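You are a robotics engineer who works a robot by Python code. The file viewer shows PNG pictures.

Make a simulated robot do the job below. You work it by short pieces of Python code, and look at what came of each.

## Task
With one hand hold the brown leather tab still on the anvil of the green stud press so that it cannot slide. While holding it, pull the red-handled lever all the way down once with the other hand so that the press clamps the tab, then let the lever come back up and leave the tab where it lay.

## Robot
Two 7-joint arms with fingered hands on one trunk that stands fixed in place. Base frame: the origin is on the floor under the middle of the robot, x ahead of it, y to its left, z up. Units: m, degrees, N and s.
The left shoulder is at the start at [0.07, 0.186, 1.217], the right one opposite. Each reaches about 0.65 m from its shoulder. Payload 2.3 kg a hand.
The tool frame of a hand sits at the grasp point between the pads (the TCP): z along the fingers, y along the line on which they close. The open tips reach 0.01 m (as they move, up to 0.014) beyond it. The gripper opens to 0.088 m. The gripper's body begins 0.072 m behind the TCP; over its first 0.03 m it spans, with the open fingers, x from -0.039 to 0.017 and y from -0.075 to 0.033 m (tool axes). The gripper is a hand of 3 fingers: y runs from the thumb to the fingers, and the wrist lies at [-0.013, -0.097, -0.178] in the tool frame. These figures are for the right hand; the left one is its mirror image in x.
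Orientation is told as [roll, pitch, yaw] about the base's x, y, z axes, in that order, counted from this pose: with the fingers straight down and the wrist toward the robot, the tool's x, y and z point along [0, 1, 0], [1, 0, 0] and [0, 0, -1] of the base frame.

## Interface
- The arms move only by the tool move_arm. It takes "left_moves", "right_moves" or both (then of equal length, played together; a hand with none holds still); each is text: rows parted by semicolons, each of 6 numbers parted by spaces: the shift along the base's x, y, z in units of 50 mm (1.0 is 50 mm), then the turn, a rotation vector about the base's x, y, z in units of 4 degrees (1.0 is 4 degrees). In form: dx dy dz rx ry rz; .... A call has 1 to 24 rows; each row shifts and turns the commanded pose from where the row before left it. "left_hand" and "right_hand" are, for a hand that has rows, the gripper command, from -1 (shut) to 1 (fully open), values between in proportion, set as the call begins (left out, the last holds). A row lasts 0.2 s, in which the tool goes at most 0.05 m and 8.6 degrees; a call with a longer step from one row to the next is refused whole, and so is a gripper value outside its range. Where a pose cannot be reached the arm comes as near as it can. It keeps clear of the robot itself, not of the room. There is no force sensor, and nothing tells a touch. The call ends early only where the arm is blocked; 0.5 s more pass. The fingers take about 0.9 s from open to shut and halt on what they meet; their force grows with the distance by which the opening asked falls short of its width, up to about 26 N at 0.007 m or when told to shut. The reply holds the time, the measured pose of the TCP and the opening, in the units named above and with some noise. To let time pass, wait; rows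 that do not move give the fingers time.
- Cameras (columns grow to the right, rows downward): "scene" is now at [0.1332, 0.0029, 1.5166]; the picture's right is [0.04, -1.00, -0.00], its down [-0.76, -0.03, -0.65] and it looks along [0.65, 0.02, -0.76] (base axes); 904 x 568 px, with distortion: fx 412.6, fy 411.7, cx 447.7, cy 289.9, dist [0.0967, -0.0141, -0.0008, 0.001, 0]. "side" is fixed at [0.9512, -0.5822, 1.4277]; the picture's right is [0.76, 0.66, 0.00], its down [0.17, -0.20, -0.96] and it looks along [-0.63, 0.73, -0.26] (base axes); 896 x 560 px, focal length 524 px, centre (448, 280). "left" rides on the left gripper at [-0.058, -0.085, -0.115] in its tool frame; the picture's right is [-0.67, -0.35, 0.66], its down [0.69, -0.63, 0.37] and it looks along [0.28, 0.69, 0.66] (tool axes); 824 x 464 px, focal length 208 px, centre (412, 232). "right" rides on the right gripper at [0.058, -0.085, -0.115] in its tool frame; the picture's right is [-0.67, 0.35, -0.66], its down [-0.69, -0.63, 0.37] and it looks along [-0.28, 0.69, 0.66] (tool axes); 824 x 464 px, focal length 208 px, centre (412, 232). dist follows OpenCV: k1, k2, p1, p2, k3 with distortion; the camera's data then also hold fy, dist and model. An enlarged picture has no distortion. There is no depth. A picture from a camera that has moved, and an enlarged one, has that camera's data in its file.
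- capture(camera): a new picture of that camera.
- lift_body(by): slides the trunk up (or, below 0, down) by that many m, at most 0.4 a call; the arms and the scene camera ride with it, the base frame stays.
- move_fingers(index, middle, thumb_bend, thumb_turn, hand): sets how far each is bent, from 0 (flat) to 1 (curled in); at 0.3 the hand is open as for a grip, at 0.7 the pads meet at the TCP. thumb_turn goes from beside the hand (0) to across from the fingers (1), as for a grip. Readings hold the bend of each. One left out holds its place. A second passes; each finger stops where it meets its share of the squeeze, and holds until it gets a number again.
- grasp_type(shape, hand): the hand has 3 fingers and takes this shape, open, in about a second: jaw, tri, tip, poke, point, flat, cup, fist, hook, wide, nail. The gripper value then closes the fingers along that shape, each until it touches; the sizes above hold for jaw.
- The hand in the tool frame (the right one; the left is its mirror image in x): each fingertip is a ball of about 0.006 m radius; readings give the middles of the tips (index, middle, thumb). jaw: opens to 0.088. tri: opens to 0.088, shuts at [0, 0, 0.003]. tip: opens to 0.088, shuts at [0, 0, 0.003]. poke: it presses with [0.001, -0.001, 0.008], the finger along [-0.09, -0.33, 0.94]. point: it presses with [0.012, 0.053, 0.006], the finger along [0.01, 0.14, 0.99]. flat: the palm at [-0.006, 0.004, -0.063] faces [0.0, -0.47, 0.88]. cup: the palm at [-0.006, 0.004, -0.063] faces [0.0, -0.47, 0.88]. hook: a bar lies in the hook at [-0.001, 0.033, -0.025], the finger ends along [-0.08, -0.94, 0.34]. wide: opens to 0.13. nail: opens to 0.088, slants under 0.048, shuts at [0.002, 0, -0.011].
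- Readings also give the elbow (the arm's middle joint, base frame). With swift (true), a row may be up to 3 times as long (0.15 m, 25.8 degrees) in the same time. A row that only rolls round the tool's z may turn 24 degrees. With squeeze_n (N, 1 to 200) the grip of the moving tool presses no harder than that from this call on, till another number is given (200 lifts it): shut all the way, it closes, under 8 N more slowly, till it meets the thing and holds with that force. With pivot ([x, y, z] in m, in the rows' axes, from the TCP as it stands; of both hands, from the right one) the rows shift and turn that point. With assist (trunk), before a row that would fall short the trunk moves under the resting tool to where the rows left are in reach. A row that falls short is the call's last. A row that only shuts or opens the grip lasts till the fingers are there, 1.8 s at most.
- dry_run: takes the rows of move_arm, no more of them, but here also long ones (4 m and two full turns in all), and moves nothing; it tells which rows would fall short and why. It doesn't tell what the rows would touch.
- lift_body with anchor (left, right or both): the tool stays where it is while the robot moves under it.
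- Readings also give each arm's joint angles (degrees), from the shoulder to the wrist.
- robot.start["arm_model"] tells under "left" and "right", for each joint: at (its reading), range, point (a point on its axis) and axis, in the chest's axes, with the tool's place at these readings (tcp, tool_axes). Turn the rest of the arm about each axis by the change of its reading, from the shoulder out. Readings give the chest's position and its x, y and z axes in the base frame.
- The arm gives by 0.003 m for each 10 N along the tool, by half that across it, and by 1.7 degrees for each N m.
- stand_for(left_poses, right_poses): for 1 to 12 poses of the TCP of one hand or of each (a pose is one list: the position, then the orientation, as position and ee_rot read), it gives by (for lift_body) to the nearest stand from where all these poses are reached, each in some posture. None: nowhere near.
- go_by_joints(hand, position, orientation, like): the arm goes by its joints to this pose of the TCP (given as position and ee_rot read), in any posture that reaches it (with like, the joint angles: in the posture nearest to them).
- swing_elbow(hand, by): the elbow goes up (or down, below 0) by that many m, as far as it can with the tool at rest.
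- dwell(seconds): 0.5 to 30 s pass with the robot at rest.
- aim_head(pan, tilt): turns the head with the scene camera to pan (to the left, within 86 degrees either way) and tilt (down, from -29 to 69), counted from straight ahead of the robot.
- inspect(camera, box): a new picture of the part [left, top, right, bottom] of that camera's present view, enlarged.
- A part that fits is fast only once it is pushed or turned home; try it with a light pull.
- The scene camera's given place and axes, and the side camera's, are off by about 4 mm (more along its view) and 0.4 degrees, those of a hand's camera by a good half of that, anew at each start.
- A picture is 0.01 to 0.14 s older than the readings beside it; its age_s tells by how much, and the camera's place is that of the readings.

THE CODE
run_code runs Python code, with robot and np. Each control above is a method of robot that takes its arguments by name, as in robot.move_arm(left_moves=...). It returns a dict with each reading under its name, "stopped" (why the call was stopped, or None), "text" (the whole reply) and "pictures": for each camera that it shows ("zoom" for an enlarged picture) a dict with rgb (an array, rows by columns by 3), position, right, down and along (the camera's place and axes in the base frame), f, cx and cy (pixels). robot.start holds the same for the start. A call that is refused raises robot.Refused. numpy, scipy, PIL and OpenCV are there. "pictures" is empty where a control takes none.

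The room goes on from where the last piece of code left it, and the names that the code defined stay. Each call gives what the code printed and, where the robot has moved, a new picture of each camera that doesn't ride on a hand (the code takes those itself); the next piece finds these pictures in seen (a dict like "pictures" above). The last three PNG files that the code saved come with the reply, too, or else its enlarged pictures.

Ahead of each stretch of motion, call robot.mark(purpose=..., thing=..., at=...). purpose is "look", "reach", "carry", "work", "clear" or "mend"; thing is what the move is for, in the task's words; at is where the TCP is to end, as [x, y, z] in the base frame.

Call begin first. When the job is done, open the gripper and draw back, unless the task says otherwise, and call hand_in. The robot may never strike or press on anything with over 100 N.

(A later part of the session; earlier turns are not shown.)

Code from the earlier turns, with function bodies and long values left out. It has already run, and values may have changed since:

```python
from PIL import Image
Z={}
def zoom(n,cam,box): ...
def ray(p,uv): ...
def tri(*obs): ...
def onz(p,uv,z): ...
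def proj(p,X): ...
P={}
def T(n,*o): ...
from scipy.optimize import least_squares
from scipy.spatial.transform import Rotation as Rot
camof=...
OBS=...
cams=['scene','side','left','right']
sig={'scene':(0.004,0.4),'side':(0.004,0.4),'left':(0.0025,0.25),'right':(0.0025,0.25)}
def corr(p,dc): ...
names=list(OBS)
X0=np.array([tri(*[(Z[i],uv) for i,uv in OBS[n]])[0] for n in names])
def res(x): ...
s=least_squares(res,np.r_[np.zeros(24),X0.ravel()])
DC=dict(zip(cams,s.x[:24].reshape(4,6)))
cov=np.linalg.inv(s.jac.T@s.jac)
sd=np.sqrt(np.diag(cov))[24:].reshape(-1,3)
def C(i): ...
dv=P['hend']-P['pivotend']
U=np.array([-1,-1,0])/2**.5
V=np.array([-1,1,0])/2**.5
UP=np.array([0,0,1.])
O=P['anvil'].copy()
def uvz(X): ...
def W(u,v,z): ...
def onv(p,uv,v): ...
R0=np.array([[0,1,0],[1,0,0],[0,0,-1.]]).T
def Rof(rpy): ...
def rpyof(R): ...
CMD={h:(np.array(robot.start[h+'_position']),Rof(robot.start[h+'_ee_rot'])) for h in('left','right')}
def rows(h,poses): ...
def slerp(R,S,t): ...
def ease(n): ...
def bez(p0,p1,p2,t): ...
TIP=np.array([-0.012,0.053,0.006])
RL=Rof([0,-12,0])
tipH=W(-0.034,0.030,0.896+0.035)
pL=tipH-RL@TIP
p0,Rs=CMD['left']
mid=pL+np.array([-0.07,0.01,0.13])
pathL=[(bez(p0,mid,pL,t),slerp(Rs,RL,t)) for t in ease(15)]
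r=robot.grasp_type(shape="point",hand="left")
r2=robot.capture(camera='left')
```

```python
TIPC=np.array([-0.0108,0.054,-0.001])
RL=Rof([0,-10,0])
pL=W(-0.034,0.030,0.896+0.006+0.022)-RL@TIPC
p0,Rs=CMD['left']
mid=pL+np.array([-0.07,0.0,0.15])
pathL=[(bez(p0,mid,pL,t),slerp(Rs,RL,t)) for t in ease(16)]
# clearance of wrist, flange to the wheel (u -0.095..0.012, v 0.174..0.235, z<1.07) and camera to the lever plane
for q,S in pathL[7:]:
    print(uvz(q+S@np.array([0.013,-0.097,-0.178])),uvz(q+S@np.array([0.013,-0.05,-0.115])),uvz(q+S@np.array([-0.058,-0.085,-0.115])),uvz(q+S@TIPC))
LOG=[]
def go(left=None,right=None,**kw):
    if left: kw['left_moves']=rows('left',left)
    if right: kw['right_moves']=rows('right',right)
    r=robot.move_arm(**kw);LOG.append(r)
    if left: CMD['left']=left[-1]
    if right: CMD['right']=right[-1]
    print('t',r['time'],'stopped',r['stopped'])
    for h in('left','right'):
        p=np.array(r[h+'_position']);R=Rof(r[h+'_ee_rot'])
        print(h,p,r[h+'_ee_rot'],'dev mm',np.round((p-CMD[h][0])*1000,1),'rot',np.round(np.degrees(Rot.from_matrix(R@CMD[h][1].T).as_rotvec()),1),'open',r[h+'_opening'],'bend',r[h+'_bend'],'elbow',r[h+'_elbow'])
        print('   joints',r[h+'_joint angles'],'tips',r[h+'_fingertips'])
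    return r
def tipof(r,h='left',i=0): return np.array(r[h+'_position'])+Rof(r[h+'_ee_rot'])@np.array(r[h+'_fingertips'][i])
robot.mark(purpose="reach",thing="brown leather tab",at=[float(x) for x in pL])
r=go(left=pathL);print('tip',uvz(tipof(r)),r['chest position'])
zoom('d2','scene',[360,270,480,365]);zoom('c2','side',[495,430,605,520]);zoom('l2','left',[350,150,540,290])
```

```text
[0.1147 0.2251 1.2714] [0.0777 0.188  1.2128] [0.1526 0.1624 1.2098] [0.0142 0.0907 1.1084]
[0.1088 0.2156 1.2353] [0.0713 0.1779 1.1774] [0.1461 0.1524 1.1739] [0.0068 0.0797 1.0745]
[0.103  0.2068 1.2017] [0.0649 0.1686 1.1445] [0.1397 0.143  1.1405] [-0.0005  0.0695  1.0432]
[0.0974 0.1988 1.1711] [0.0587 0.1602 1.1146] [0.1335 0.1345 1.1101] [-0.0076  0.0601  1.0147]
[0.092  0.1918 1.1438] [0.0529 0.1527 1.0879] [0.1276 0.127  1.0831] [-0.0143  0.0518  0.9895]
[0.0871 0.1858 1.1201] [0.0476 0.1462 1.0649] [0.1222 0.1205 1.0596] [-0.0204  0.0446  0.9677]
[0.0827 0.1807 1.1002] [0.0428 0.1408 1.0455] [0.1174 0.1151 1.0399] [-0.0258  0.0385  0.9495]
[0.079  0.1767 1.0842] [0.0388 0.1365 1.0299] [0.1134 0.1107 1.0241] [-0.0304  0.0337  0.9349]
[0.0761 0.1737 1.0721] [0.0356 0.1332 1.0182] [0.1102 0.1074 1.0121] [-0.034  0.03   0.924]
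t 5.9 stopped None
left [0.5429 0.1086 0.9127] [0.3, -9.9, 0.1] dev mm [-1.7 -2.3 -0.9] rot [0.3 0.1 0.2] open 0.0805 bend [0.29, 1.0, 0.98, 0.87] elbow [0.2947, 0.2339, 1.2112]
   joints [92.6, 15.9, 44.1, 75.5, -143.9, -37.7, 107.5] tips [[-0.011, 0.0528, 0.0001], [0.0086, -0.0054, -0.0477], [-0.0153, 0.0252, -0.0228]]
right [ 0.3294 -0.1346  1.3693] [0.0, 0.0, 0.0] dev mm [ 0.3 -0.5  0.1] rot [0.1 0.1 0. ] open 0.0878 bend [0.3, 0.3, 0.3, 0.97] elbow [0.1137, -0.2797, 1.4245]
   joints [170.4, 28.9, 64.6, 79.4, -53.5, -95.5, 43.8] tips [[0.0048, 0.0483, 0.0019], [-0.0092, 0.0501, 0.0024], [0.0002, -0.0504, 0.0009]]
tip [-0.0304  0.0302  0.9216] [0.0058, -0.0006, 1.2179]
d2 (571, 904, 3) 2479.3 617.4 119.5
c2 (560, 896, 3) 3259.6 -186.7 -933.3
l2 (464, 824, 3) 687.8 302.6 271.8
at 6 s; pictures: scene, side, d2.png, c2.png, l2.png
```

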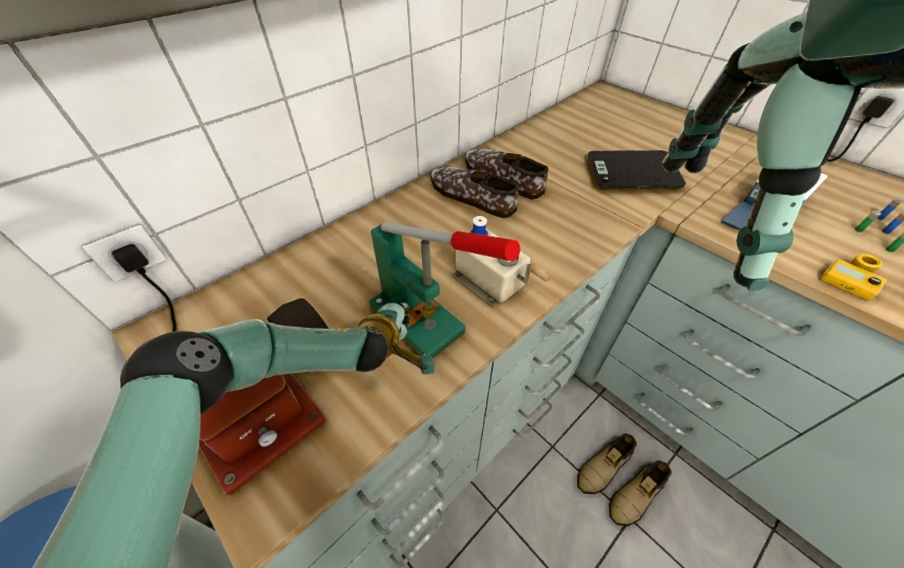

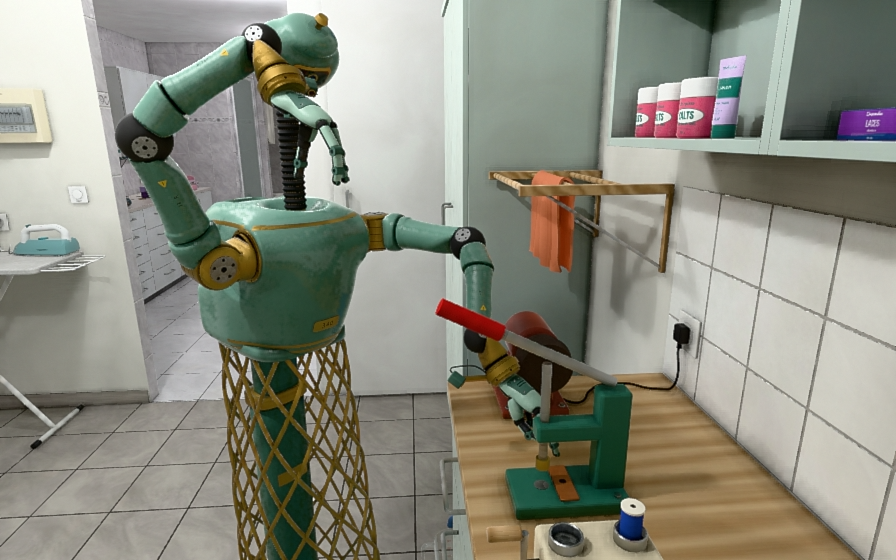

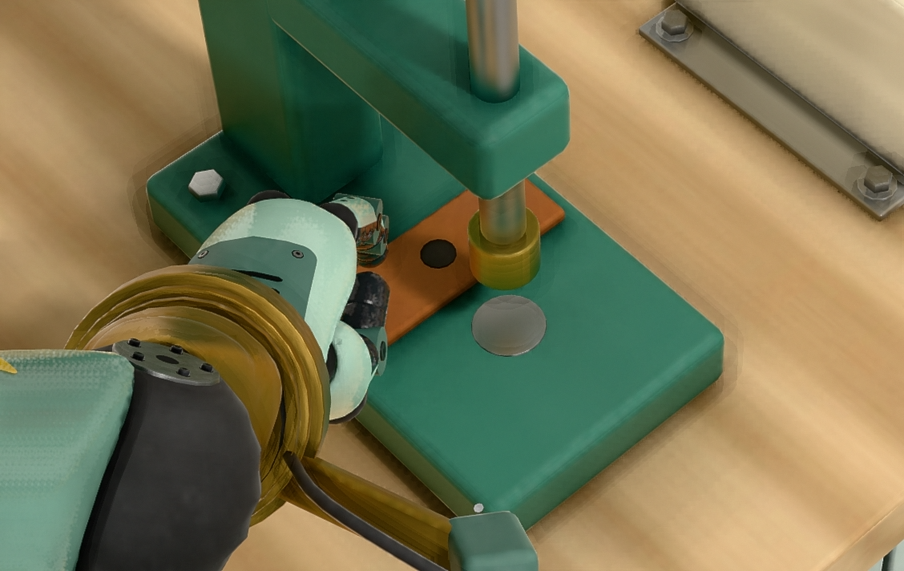

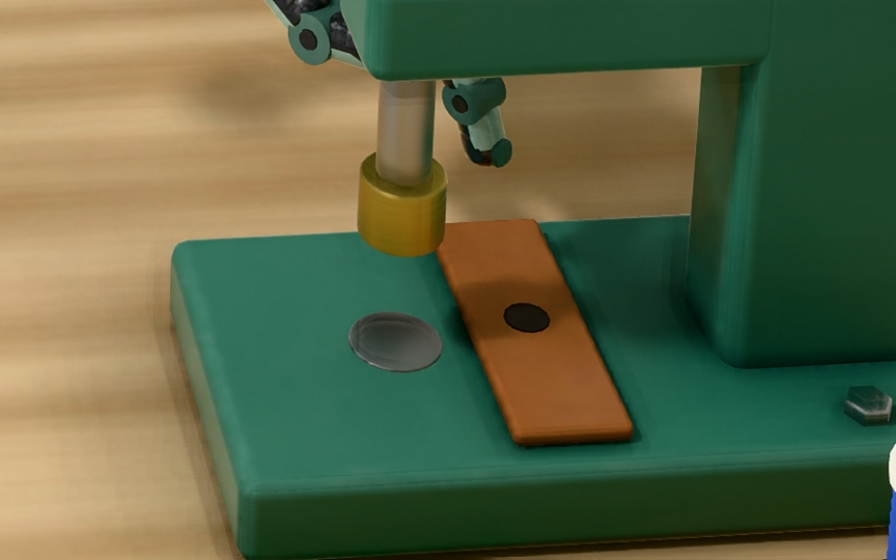

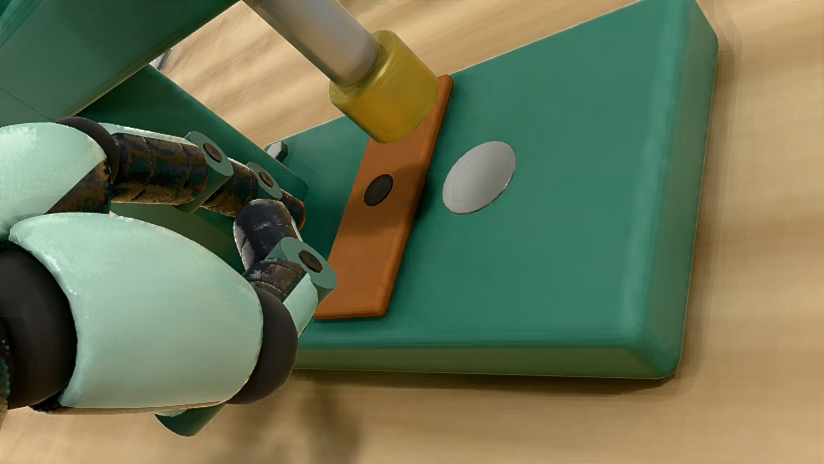

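```python
camof.update({'d2':'scene','c2':'side','l2':'left'})
OBS['anvil'].append(('l2',(479.5,177)));OBS['mark'].append(('l2',(379,190)))
OBS['tLf'].append(('l2',(384,314)));OBS['tRf'].append(('l2',(449,76)))
def corr(p,dc):   # errors in the camera's own axes
    q=dict(p);A=np.array([p['right'],p['down'],p['along']]).T
    R=Rot.from_rotvec(A@dc[3:]).as_matrix();q['position']=np.array(p['position'])+A@dc[:3]
    for k in('right','down','along'):q[k]=R@np.array(p[k])
    return q
tipw=tipof(r)
KN=[(tipw,'c2',(484,147)),(tipw,'l2',(286,212))]
def res(x):
    dc=x[:24].reshape(4,6);X=x[24:].reshape(-1,3);r_=[]
    for k,cn in enumerate(cams):
        r_+=list(dc[k,:3]/(sig[cn][0]/1.4*np.array([1,1,1.5])))+list(dc[k,3:]/np.radians(sig[cn][1]/1.4))
    for n,Xi in zip(names,X):
        for i,uv in OBS[n]:
            q=corr(Z[i],dc[cams.index(camof[i])]);dist=np.linalg.norm(Xi-q['position'])
            w=Z[i]['f']*0.0006/dist*(2.5 if n=='pivotend' else 1.5 if n[0]=='t' else 1)
            r_+=list((proj(q,Xi)-uv)/w)
    for Xi,i,uv in KN:
        q=corr(Z[i],dc[cams.index(camof[i])]);dist=np.linalg.norm(Xi-q['position'])
        r_+=list((proj(q,Xi)-uv)/(Z[i]['f']*0.001/dist))
    return np.array(r_)
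for Xi,i,uv in KN: print(i,proj(Z[i],Xi),uv)
s=least_squares(res,np.r_[np.zeros(24),X0.ravel()])
DC=dict(zip(cams,s.x[:24].reshape(4,6)));print(s.cost)
for k in cams:print(k,DC[k][:3],np.degrees(DC[k][3:]))
cov=np.linalg.inv(s.jac.T@s.jac);sd=np.sqrt(np.diag(cov))[24:].reshape(-1,3)
for n,X,s_ in zip(names,s.x[24:].reshape(-1,3),sd):P[n]=X;print(n,X,uvz(X),s_)
for Xi,i,uv in KN: print(i,proj(C(i),Xi),uv)
print('tip',uvz(tipw))
```

```text
c2 [488.1114 174.6761] (484, 147)
l2 [286.7718 224.6381] (286, 212)
15.684308287043196
scene [-0.0032 -0.0011 -0.0066] [0.1974 0.0843 0.1855]
side [ 0.0008  0.002  -0.0015] [-0.2584  0.0958  0.3633]
left [-0.0006  0.0023  0.001 ] [-0.0662  0.2175  0.0588]
right [ 0.0003  0.0005 -0.0019] [-0.0476 -0.218  -0.2097]
anvil [0.5948 0.0562 0.8847] [-0.0009  0.001   0.8847] [0.0009 0.0008 0.0009]
mark [0.6188 0.0806 0.8897] [-0.0352  0.0013  0.8897] [0.0009 0.0008 0.0009]
hend [ 0.4813 -0.0568  1.19  ] [0.1591 0.0013 1.19  ] [0.001  0.0009 0.0011]
ramtop [0.5944 0.0565 1.0952] [-0.0009  0.0015  1.0952] [0.0009 0.0008 0.0009]
spool [ 0.7714 -0.0361  0.9941] [-0.0606 -0.1892  0.9941] [0.0011 0.0009 0.001 ]
boltL [0.6474 0.1602 0.8884] [-0.1117  0.0373  0.8884] [0.002  0.0011 0.0028]
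tLb [0.5992 0.1206 0.888 ] [-0.0496  0.0434  0.888 ] [0.001  0.0009 0.0011]
tLf [0.5784 0.1    0.8875] [-0.0204  0.0436  0.8875] [0.0016 0.001  0.0021]
tRf [0.6386 0.0405 0.888 ] [-0.0208 -0.041   0.888 ] [0.001  0.0009 0.001 ]
pivotend [0.6696 0.1327 1.0605] [-0.108   0.0022  1.0605] [0.0013 0.0011 0.0013]
c2 [484.035  144.2014] (484, 147)
l2 [286.2939 215.0075] (286, 212)
tip [-0.0304  0.0302  0.9216]
at 6 s; pictures: none, as the robot has not moved
```

```python
O=P['anvil'].copy()
print({n:uvz(P[n]) for n in('mark','tLb','tLf','tRf')},uvz(tipw))
tgt=W(-0.0338,0.030,0.8888+0.006-0.0015)
dl=tgt-tipw;print(dl)
p0,_=CMD['left']
fr=[(0.45,0.25),(0.85,0.52),(1,0.72),(1,0.86),(1,0.95),(1,1.0)]
path=[(p0+np.array([dl[0]*a_,dl[1]*a_,dl[2]*b_]),RL) for a_,b_ in fr]
robot.mark(purpose="reach",thing="brown leather tab",at=[float(x) for x in path[-1][0]])
r=go(left=path);print('tip',uvz(tipof(r)),r['chest position'])
zoom('c3','side',[495,430,605,520]);zoom('l3','left',[350,150,540,290])
```

```text
{'mark': array([-0.0343,  0.0003,  0.8897]), 'tLb': array([-0.0487,  0.0424,  0.888 ]), 'tLf': array([-0.0195,  0.0426,  0.8875]), 'tRf': array([-0.0199, -0.042 ,  0.888 ])} [-0.0295  0.0292  0.9216]
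[ 0.0025  0.0036 -0.0283]
t 7.5 stopped None
left [0.5462 0.1133 0.8845] [0.3, -9.9, 0.1] dev mm [-0.9 -1.1 -0.8] rot [0.3 0.1 0.2] open 0.0805 bend [0.29, 1.0, 0.98, 0.87] elbow [0.2922, 0.2298, 1.1874]
   joints [86.7, 14.6, 44.2, 68.5, -147.4, -34.7, 108.8] tips [[-0.0119, 0.0532, -0.0003], [0.0086, -0.0054, -0.0477], [-0.0153, 0.0252, -0.0228]]
right [ 0.3293 -0.1355  1.3699] [0.0, 0.0, 0.0] dev mm [ 0.2 -1.4  0.7] rot [0.1 0.1 0. ] open 0.0878 bend [0.3, 0.3, 0.3, 0.97] elbow [0.1137, -0.2797, 1.4245]
   joints [170.4, 28.9, 64.5, 79.4, -53.5, -95.5, 43.8] tips [[0.0048, 0.0483, 0.0019], [-0.0092, 0.0501, 0.0024], [0.0002, -0.0504, 0.0009]]
tip [-0.0348  0.0293  0.8939] [0.0055, -0.0006, 1.2179]
c3 (560, 896, 3) 3259.6 -186.7 -933.3
l3 (464, 824, 3) 687.8 302.6 271.8
at 7 s; pictures: scene, side, c3.png, l3.png
```

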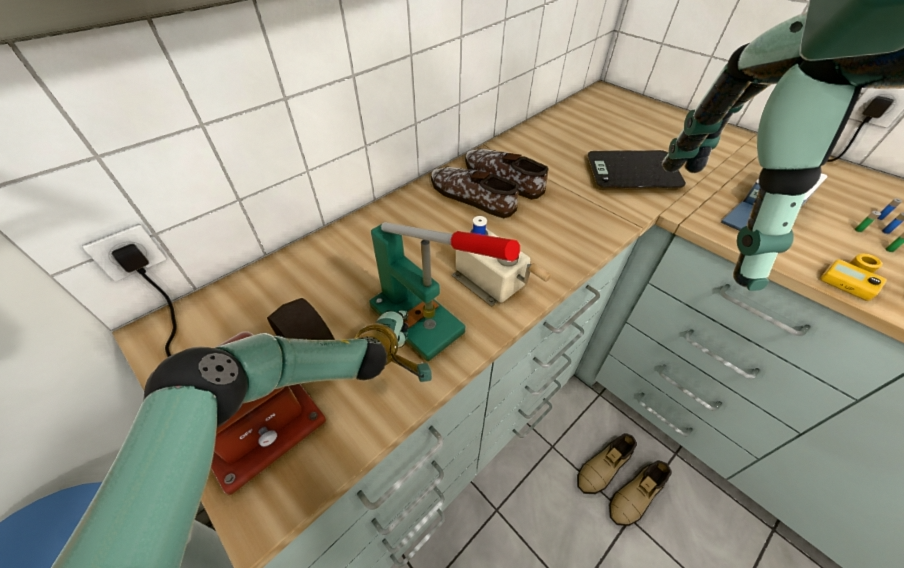

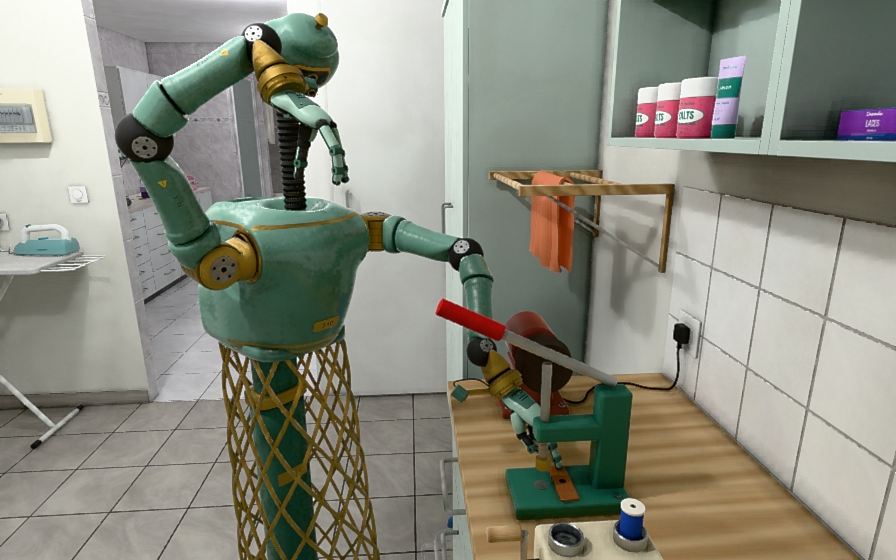

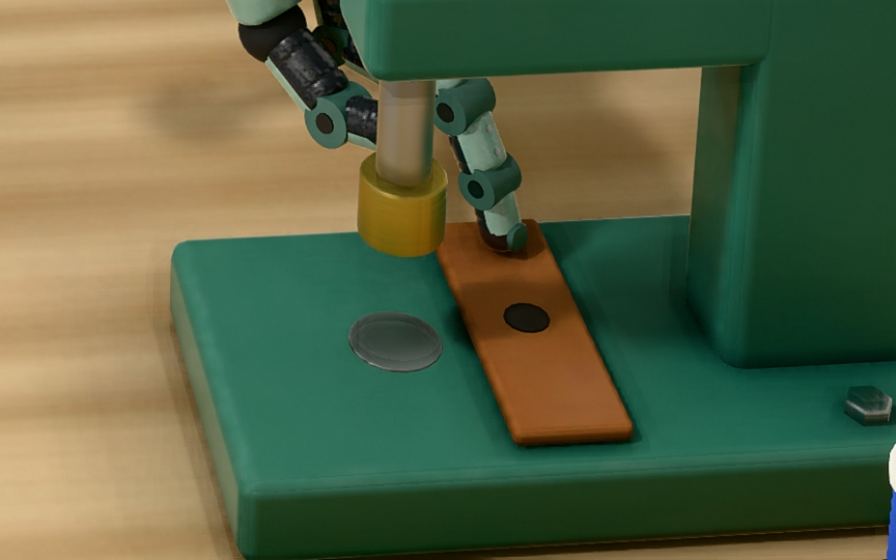

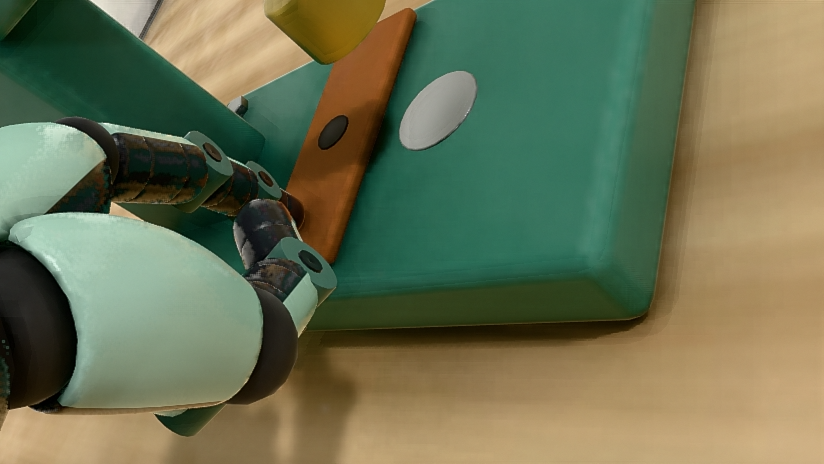

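```python
p0,_=CMD['left']
dz=np.array([0,0,-0.002])
path=[(p0+dz,RL)]+[(p0+dz+U*x,RL) for x in (0.002,0.006,0.010,0.014,0.018)]
robot.mark(purpose="carry",thing="brown leather tab",at=[float(x) for x in p0+dz+U*0.0345])
r=go(left=path);print('tip',uvz(tipof(r)),r['chest position'])
zoom('c4','side',[495,430,605,520]);zoom('l4','left',[350,130,560,290])
```

```text
t 9.0 stopped None
left [0.5324 0.1023 0.8849] [0.1, -10.2, 0.1] dev mm [-2.   0.6  1.6] rot [ 0.1 -0.2  0.1] open 0.0001 bend [0.28, 1.0, 0.98, 0.87] elbow [0.2921, 0.2265, 1.189]
   joints [86.6, 14.4, 45.2, 72.9, -150.1, -39.2, 112.0] tips [[-0.0115, 0.0546, -0.0005], [0.0086, -0.0054, -0.0477], [-0.0153, 0.0252, -0.0228]]
right [ 0.3291 -0.1355  1.3699] [0.0, 0.0, 0.0] dev mm [ 0.  -1.4  0.7] rot [0.1 0.1 0. ] open 0.0878 bend [0.3, 0.3, 0.3, 0.97] elbow [0.1137, -0.2797, 1.4245]
   joints [170.3, 28.8, 64.5, 79.3, -53.6, -95.4, 43.8] tips [[0.0048, 0.0483, 0.0019], [-0.0092, 0.0501, 0.0024], [0.0002, -0.0504, 0.0009]]
tip [-0.0184  0.0307  0.895 ] [0.0041, 0.0001, 1.2169]
c4 (560, 896, 3) 3259.6 -186.7 -933.3
l4 (464, 824, 3) 601.8 287.3 295.8
at 9 s; pictures: scene, side, c4.png, l4.png
```

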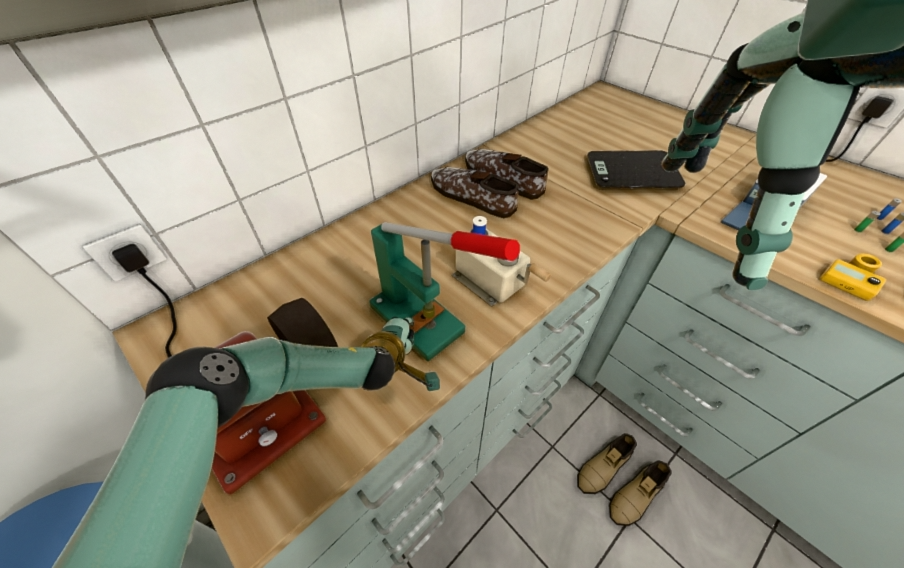

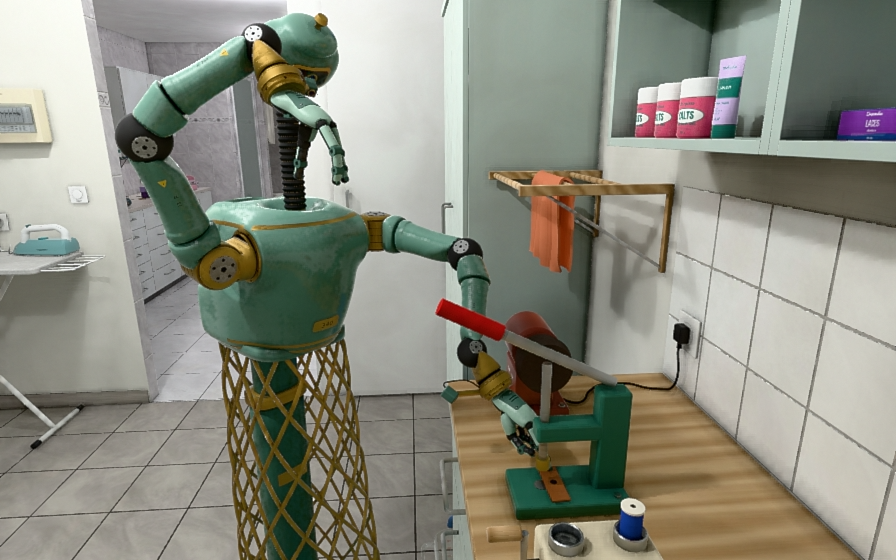

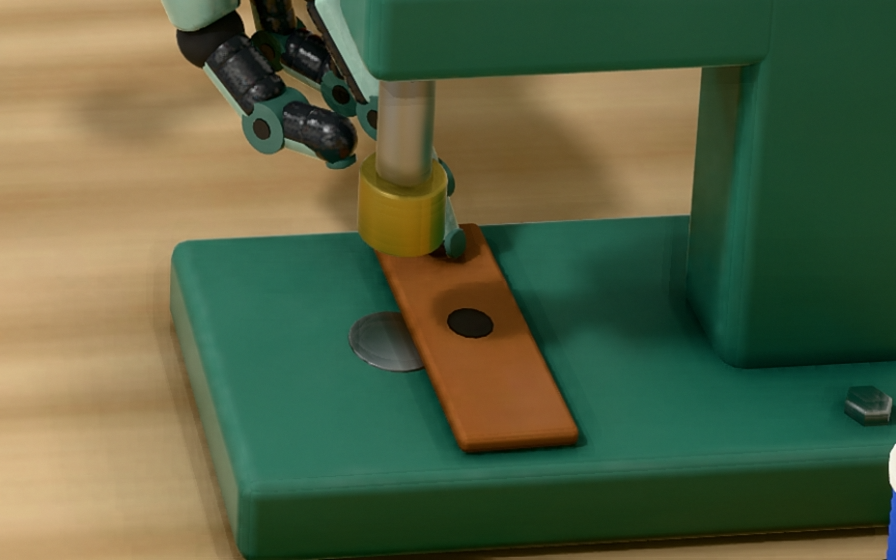

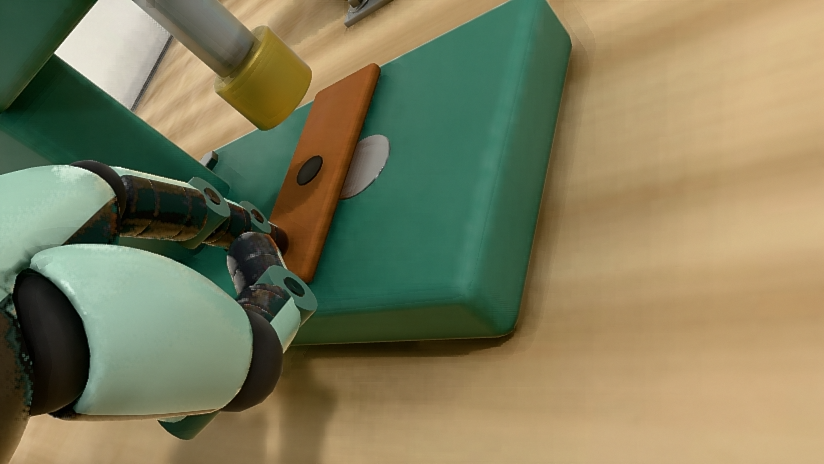

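```python
camof.update({k:'side' for k in('c3','c4','c5','c6','c7')});camof.update({k:'left' for k in('l3','l4','l5','l6','l7')})
zm=P['mark'][2]
m0=uvz(onz(C('c'),(527,317.5),zm));m1=uvz(onz(C('c4'),(470,323),zm));print(m0,m1,uvz(onz(C('l4'),(310,170.5),zm)))
print('corners',uvz(onz(C('c4'),(463,445),0.888)),uvz(onz(C('c4'),(579,438),0.888)),uvz(onz(C('c4'),(478,224),0.888)))
print('before ',uvz(onz(C('c'),(516,437),0.888)),uvz(onz(C('c'),(633,431),0.888)),uvz(onz(C('c'),(536,220),0.888)))
du,dv_=-m1[0],-m1[1]
print(du,dv_)
p0,_=CMD['left']
D=U*du+V*dv_
path=[(p0+D*t,RL) for t in (0.15,0.38,0.62,0.85,1.0)]
robot.mark(purpose="carry",thing="brown leather tab",at=[float(x) for x in path[-1][0]])
r=go(left=path);print('tip',uvz(tipof(r)),r['chest position'])
zoom('c5','side',[495,430,605,520]);zoom('l5','left',[350,130,560,290]);zoom('d5','scene',[360,270,480,365])
```

```text
[-0.0344  0.0005  0.8897] [-0.0192 -0.0005  0.8897] [-0.0191 -0.0007  0.8897]
corners [-0.0058 -0.0437  0.888 ] [-0.0347 -0.0435  0.888 ] [-0.0332  0.0425  0.888 ]
before  [-0.0195 -0.0419  0.888 ] [-0.0486 -0.0421  0.888 ] [-0.0492  0.043   0.888 ]
0.01920445552374229 0.0005026060482925676
t 10.5 stopped None
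left [0.5193 0.0873 0.884 ] [0.1, -10.2, 0.1] dev mm [-1.2 -1.2  0.7] rot [ 0.1 -0.2  0.1] open 0.0804 bend [0.3, 1.0, 0.98, 0.87] elbow [0.297, 0.2213, 1.1869]
   joints [86.7, 13.5, 45.8, 76.8, -151.3, -43.6, 114.2] tips [[-0.0111, 0.0517, -0.0007], [0.0086, -0.0054, -0.0477], [-0.0153, 0.0252, -0.0228]]
right [ 0.329  -0.1355  1.37  ] [0.0, 0.0, 0.0] dev mm [-0.1 -1.4  0.8] rot [0.1 0.1 0. ] open 0.0878 bend [0.3, 0.3, 0.3, 0.97] elbow [0.1137, -0.2797, 1.4245]
   joints [170.3, 28.8, 64.5, 79.3, -53.6, -95.4, 43.7] tips [[0.0048, 0.0483, 0.0019], [-0.0092, 0.0501, 0.0024], [0.0002, -0.0504, 0.0009]]
tip [0.0032 0.0317 0.8938] [0.0039, 0.0001, 1.2169]
c5 (560, 896, 3) 3259.6 -186.7 -933.3
l5 (464, 824, 3) 601.8 287.3 295.8
d5 (571, 904, 3) 2479.3 617.4 119.5
at 10 s; pictures: scene, side, c5.png, l5.png, d5.png
```

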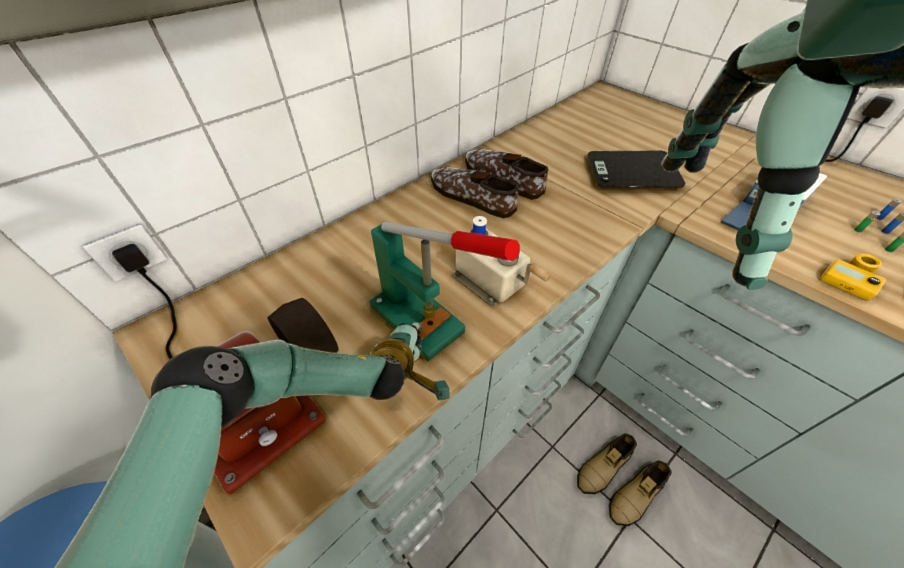

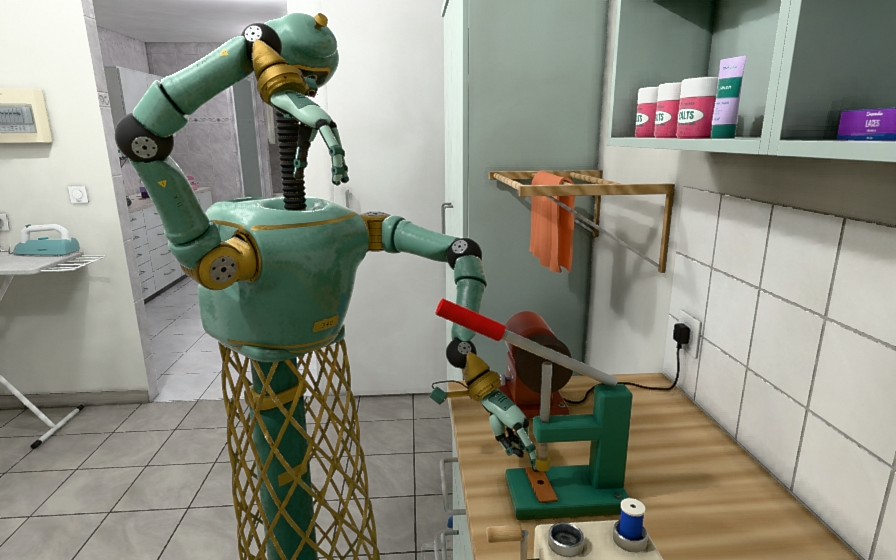

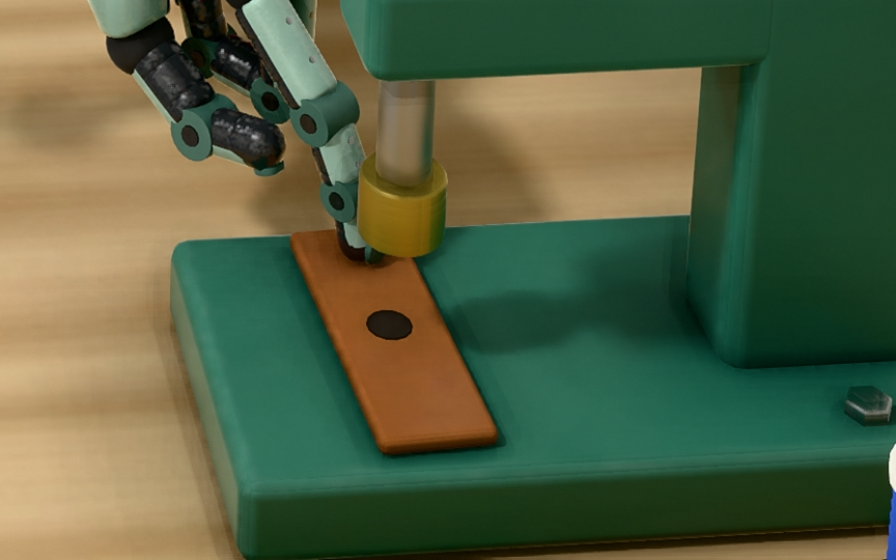

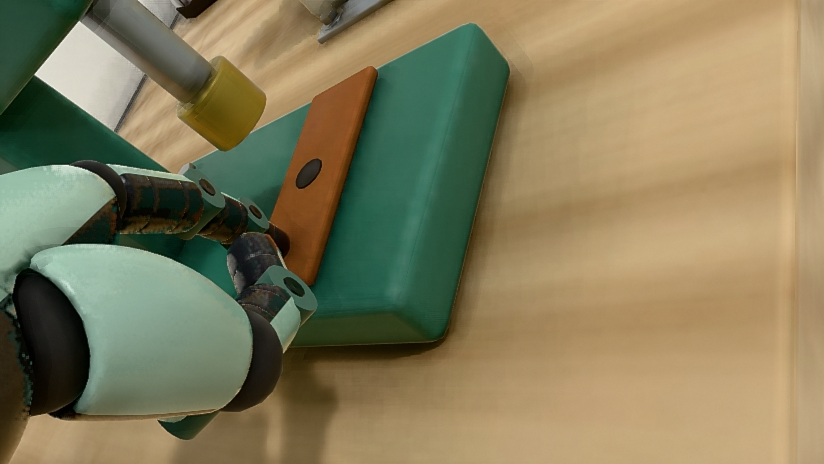

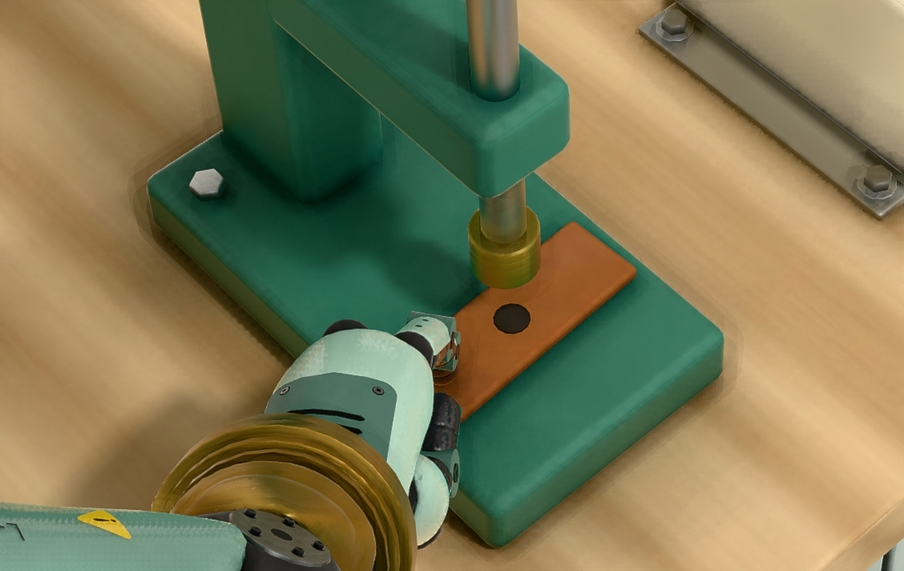

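```python
print('mark',uvz(onz(C('c5'),(389,325),zm)),uvz(onz(C('l5'),(309,174),zm)))
print(uvz(P['hend']),uvz(P['pivotend']),onv(C('f'),(791,402),0),onv(C('f'),(62,89),0))
PIV=W(-0.1055,0.0005,1.0615)
he=uvz(P['hend']);TH0=np.degrees(np.arctan2(he[2]-1.0615,he[0]+0.1055));print(TH0)
SG=0.260;BETA=59
def gpose(th,s_=SG):
    t=np.radians(th);G=PIV+s_*(np.cos(t)*U+np.sin(t)*UP)
    ph=np.radians(th+BETA);z=-U*np.cos(ph)-UP*np.sin(ph);y=-V;x=np.cross(y,z)
    R=np.array([x,y,z]).T
    return G-R@np.array([-0.002,0,-0.011]),R
pG,RG=gpose(TH0);print(pG,rpyof(RG))
p0,Rs=CMD['right']
mid=pG+0.075*U+0.11*UP
pathR=[(bez(p0,mid,pG,t),slerp(Rs,RG,min(1,t/0.85))) for t in ease(12)]
for q,S in pathR: print(uvz(q+S@np.array([0.005,0.049,0.002])),uvz(q+S@np.array([0,-0.05,0.001])),q+S@np.array([-0.013,-0.097,-0.178]))
print(robot.dry_run(right_moves=rows('right',pathR+[gpose(th) for th in (20,15,10,5,0,-5,-10)]))['text'])
```

```text
mark [0.0017 0.0004 0.8897] [ 0.0014 -0.0006  0.8897]
[0.16   0.0003 1.19  ] [-0.1071  0.0012  1.0605] [-0.1063 -0.      1.0611] [ 0.1602 -0.      1.19  ]
25.816994564238023
[ 0.5056 -0.0323  1.164 ] [  5.183   0.    -45.   ]
[0.2733 0.0151 1.3575] [0.3436 0.085  1.3582] [ 0.2434 -0.1381  1.5369]
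[0.2592 0.0062 1.3444] [0.3249 0.0804 1.3448] [ 0.2587 -0.1263  1.5233]
[ 0.2431 -0.0036  1.3284] [0.3029 0.0754 1.3285] [ 0.2766 -0.112   1.5068]
[ 0.2259 -0.0136  1.3101] [0.2787 0.0703 1.31  ] [ 0.2961 -0.0958  1.4881]
[ 0.2086 -0.023   1.2901] [0.2535 0.0654 1.2899] [ 0.3164 -0.0784  1.4677]
[ 0.1919 -0.0311  1.269 ] [0.2281 0.0611 1.2688] [ 0.3366 -0.0603  1.4464]
[ 0.1763 -0.0378  1.2476] [0.2036 0.0575 1.2474] [ 0.3561 -0.0423  1.4249]
[ 0.1624 -0.0427  1.2265] [0.1808 0.0547 1.2266] [ 0.3741 -0.025   1.4038]
[ 0.1504 -0.046   1.2066] [0.1603 0.0526 1.2069] [ 0.3902 -0.009   1.3841]
[ 0.1391 -0.0477  1.1887] [0.1442 0.0513 1.1892] [0.4027 0.0031 1.3663]
[ 0.1283 -0.0484  1.1737] [0.1333 0.0506 1.1743] [0.4109 0.0103 1.3513]
[ 0.1204 -0.0485  1.1624] [0.1255 0.0505 1.163 ] [0.4165 0.0158 1.3401]
every row is in reach
right fingertips at the last pose, as now bent (base frame): [[0.53, -0.075, 1.012], [0.524, -0.083, 1.002], [0.457, -0.008, 1.009]]
at 10 s; pictures: scene, side
```

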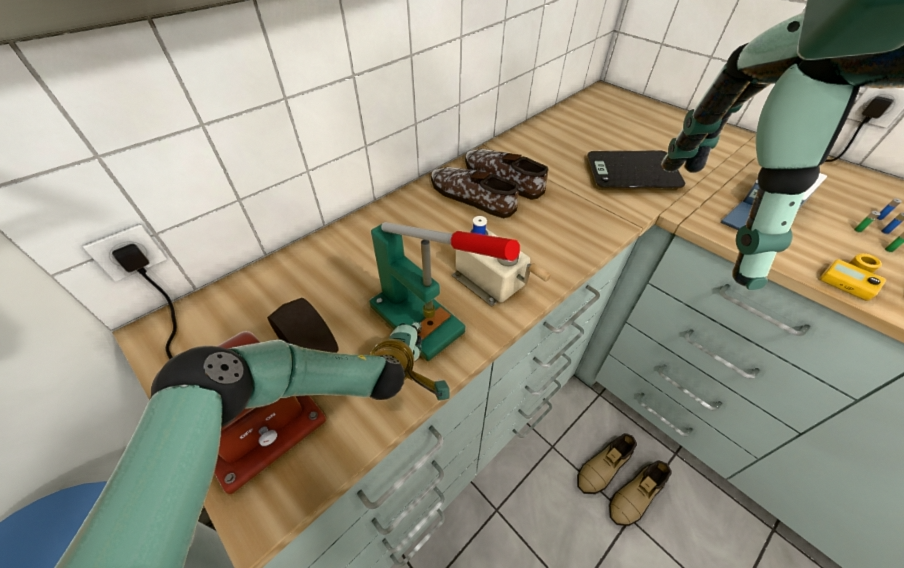

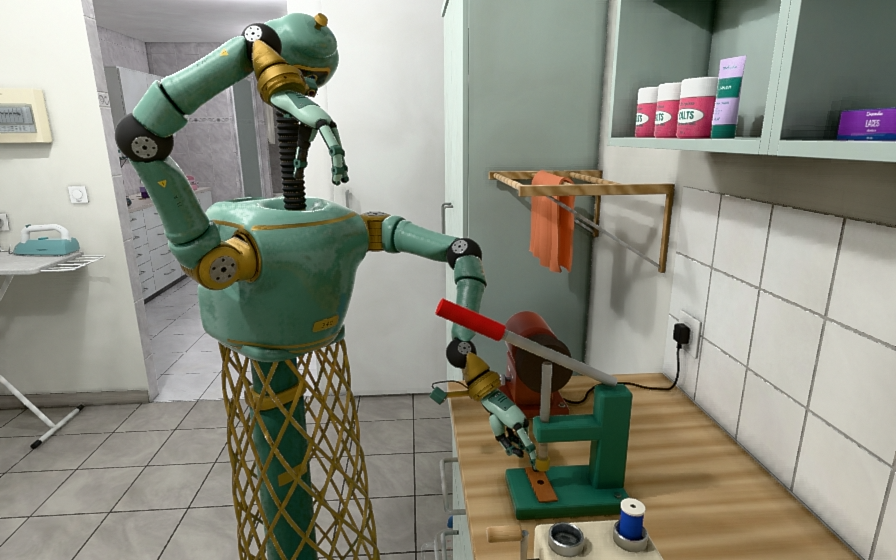

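```python
pl,_=CMD['left']
pathL2=[(pl+(np.array([0,0,-0.001])-0.001*U)*t,RL) for t in ease(12)]
robot.mark(purpose="reach",thing="red-handled lever",at=[float(x) for x in pG])
r=go(left=pathL2,right=pathR);print('tip',uvz(tipof(r)),r['chest position'])
zoom('f6','side',[400,240,660,520]);zoom('l6','left',[350,130,560,290])
rr=robot.capture(camera='right');Z['r6']=rr['pictures']['right'];Image.fromarray(Z['r6']['rgb']).save('r6.png')
```

```text
t 14.1 stopped None
left [0.5192 0.0886 0.883 ] [-0.2, -10.4, -0.3] dev mm [-2.  -0.6  0.7] rot [-0.2 -0.4 -0.3] open 0.0804 bend [0.29, 1.0, 0.98, 0.87] elbow [0.2953, 0.2249, 1.1874]
   joints [86.7, 14.0, 45.9, 77.4, -152.3, -43.4, 114.6] tips [[-0.011, 0.0527, -0.0011], [0.0086, -0.0054, -0.0477], [-0.0153, 0.0252, -0.0228]]
right [ 0.5046 -0.0335  1.1648] [5.3, 0.0, -45.0] dev mm [-1.  -1.2  0.8] rot [ 0.1 -0.1 -0. ] open 0.0878 bend [0.3, 0.3, 0.3, 0.97] elbow [0.2508, -0.1283, 1.3469]
   joints [129.0, -10.4, 49.3, 53.8, -69.1, -80.9, 97.6] tips [[0.0048, 0.0483, 0.0019], [-0.0092, 0.0501, 0.0024], [0.0002, -0.0504, 0.0009]]
tip [0.002  0.0319 0.8936] [0.0054, 0.0013, 1.2166]
f6 (560, 896, 3) 1047.7 284.0 80.0
l6 (464, 824, 3) 601.8 287.3 295.8
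at 14 s; pictures: scene, side, f6.png, l6.png, r6.png
```

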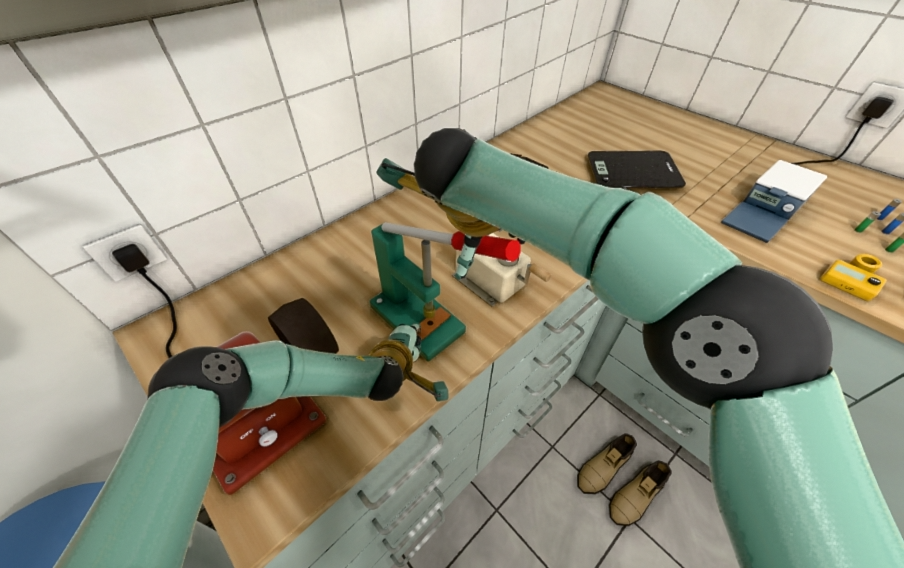

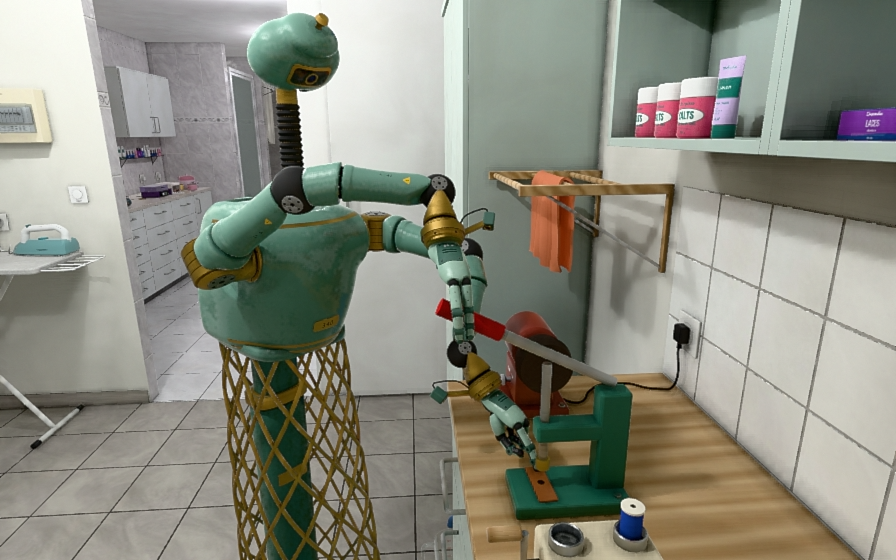

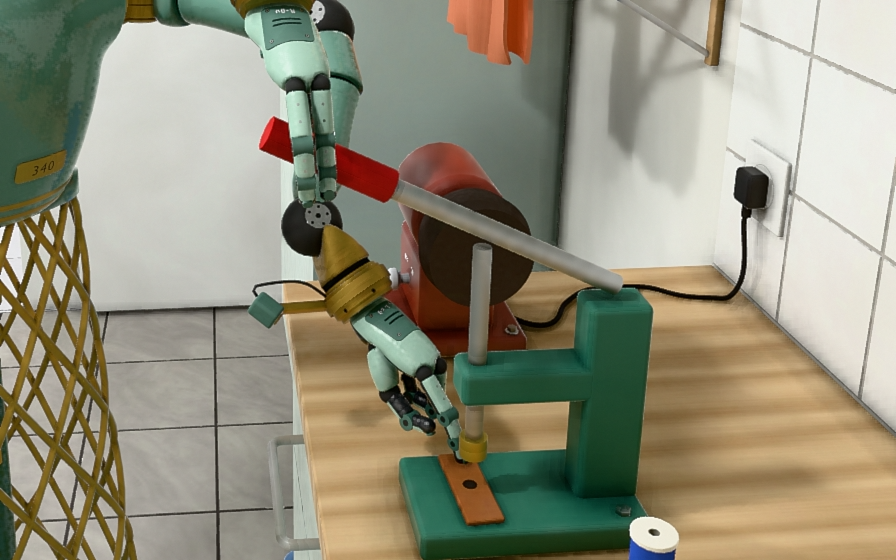

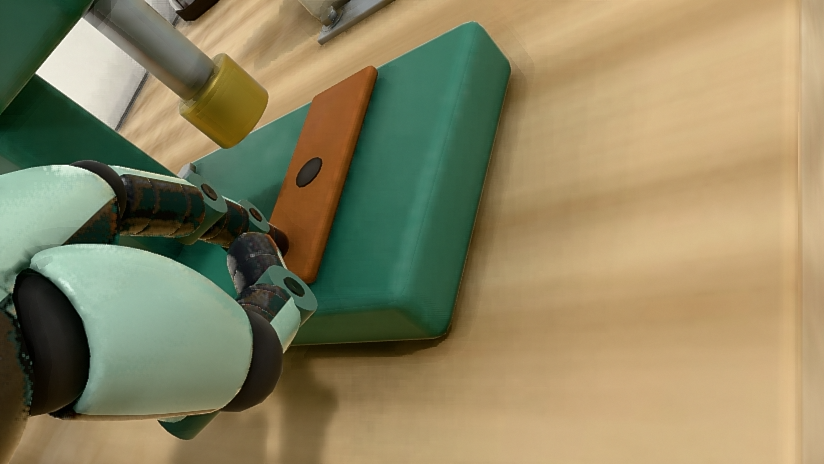

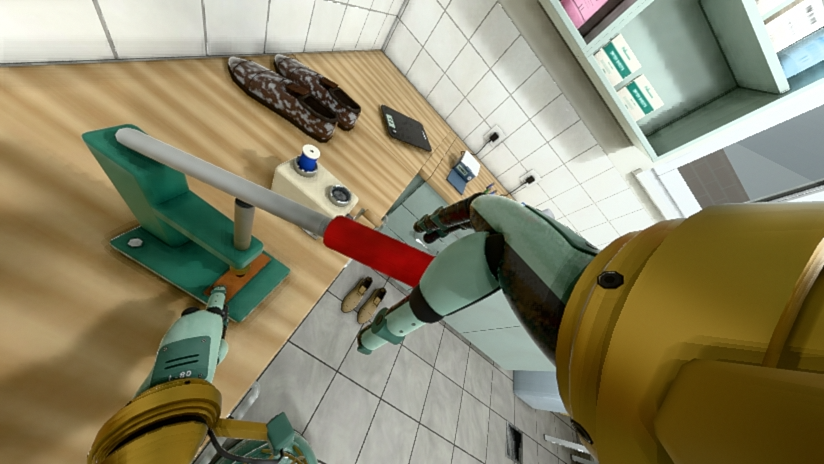

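```python
camof.update({'r6':'right'})
t=np.radians(TH0)
for s_ in (0,0.1,0.197,0.24): print(s_,proj(C('r6'),PIV+s_*(np.cos(t)*U+np.sin(t)*UP)))
robot.mark(purpose="work",thing="red-handled lever",at=[float(x) for x in gpose(11)[0]])
r=go(right=[CMD['right']],right_hand=-1)
if r['stopped'] is None and 0.018<r['right_opening']<0.036:
    r=go(right=[gpose(th) for th in (25,23.3,21.2,19,17.2,16)])
    print('tip',uvz(tipof(r)),r['chest position'])
zoom('f7','side',[400,240,660,520]);zoom('c7','side',[495,430,605,520]);zoom('l7','left',[350,130,560,290])
```

```text
0 [130.3336 134.4415]
0.1 [229.3755 179.941 ]
0.197 [337.625  229.6706]
0.24 [390.0582 253.7582]
t 17.5 stopped None
left [0.5194 0.0891 0.883 ] [-0.1, -10.4, -0.2] dev mm [-1.8 -0.1  0.7] rot [-0.1 -0.4 -0.2] open 0.0804 bend [0.29, 1.0, 0.98, 0.87] elbow [0.2949, 0.2273, 1.188]
   joints [86.8, 14.2, 45.9, 77.6, -152.4, -43.6, 114.7] tips [[-0.011, 0.0527, -0.0011], [0.0086, -0.0054, -0.0477], [-0.0153, 0.0252, -0.0228]]
right [ 0.5042 -0.0319  1.1635] [5.1, 0.1, -44.9] dev mm [-1.4  0.4 -0.5] rot [0.  0.1 0.1] open 0.0116 bend [0.63, 0.7, 0.63, 1.0] elbow [0.2508, -0.1283, 1.3469]
   joints [129.1, -10.2, 49.4, 54.3, -69.0, -80.8, 97.8] tips [[0.0051, 0.0138, 0.0036], [-0.0081, 0.0048, 0.0025], [-0.0003, -0.0127, 0.0021]]
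f7 (560, 896, 3) 1047.7 284.0 80.0
c7 (560, 896, 3) 3259.6 -186.7 -933.3
l7 (464, 824, 3) 601.8 287.3 295.8
at 18 s; pictures: scene, side, f7.png, c7.png, l7.png
```

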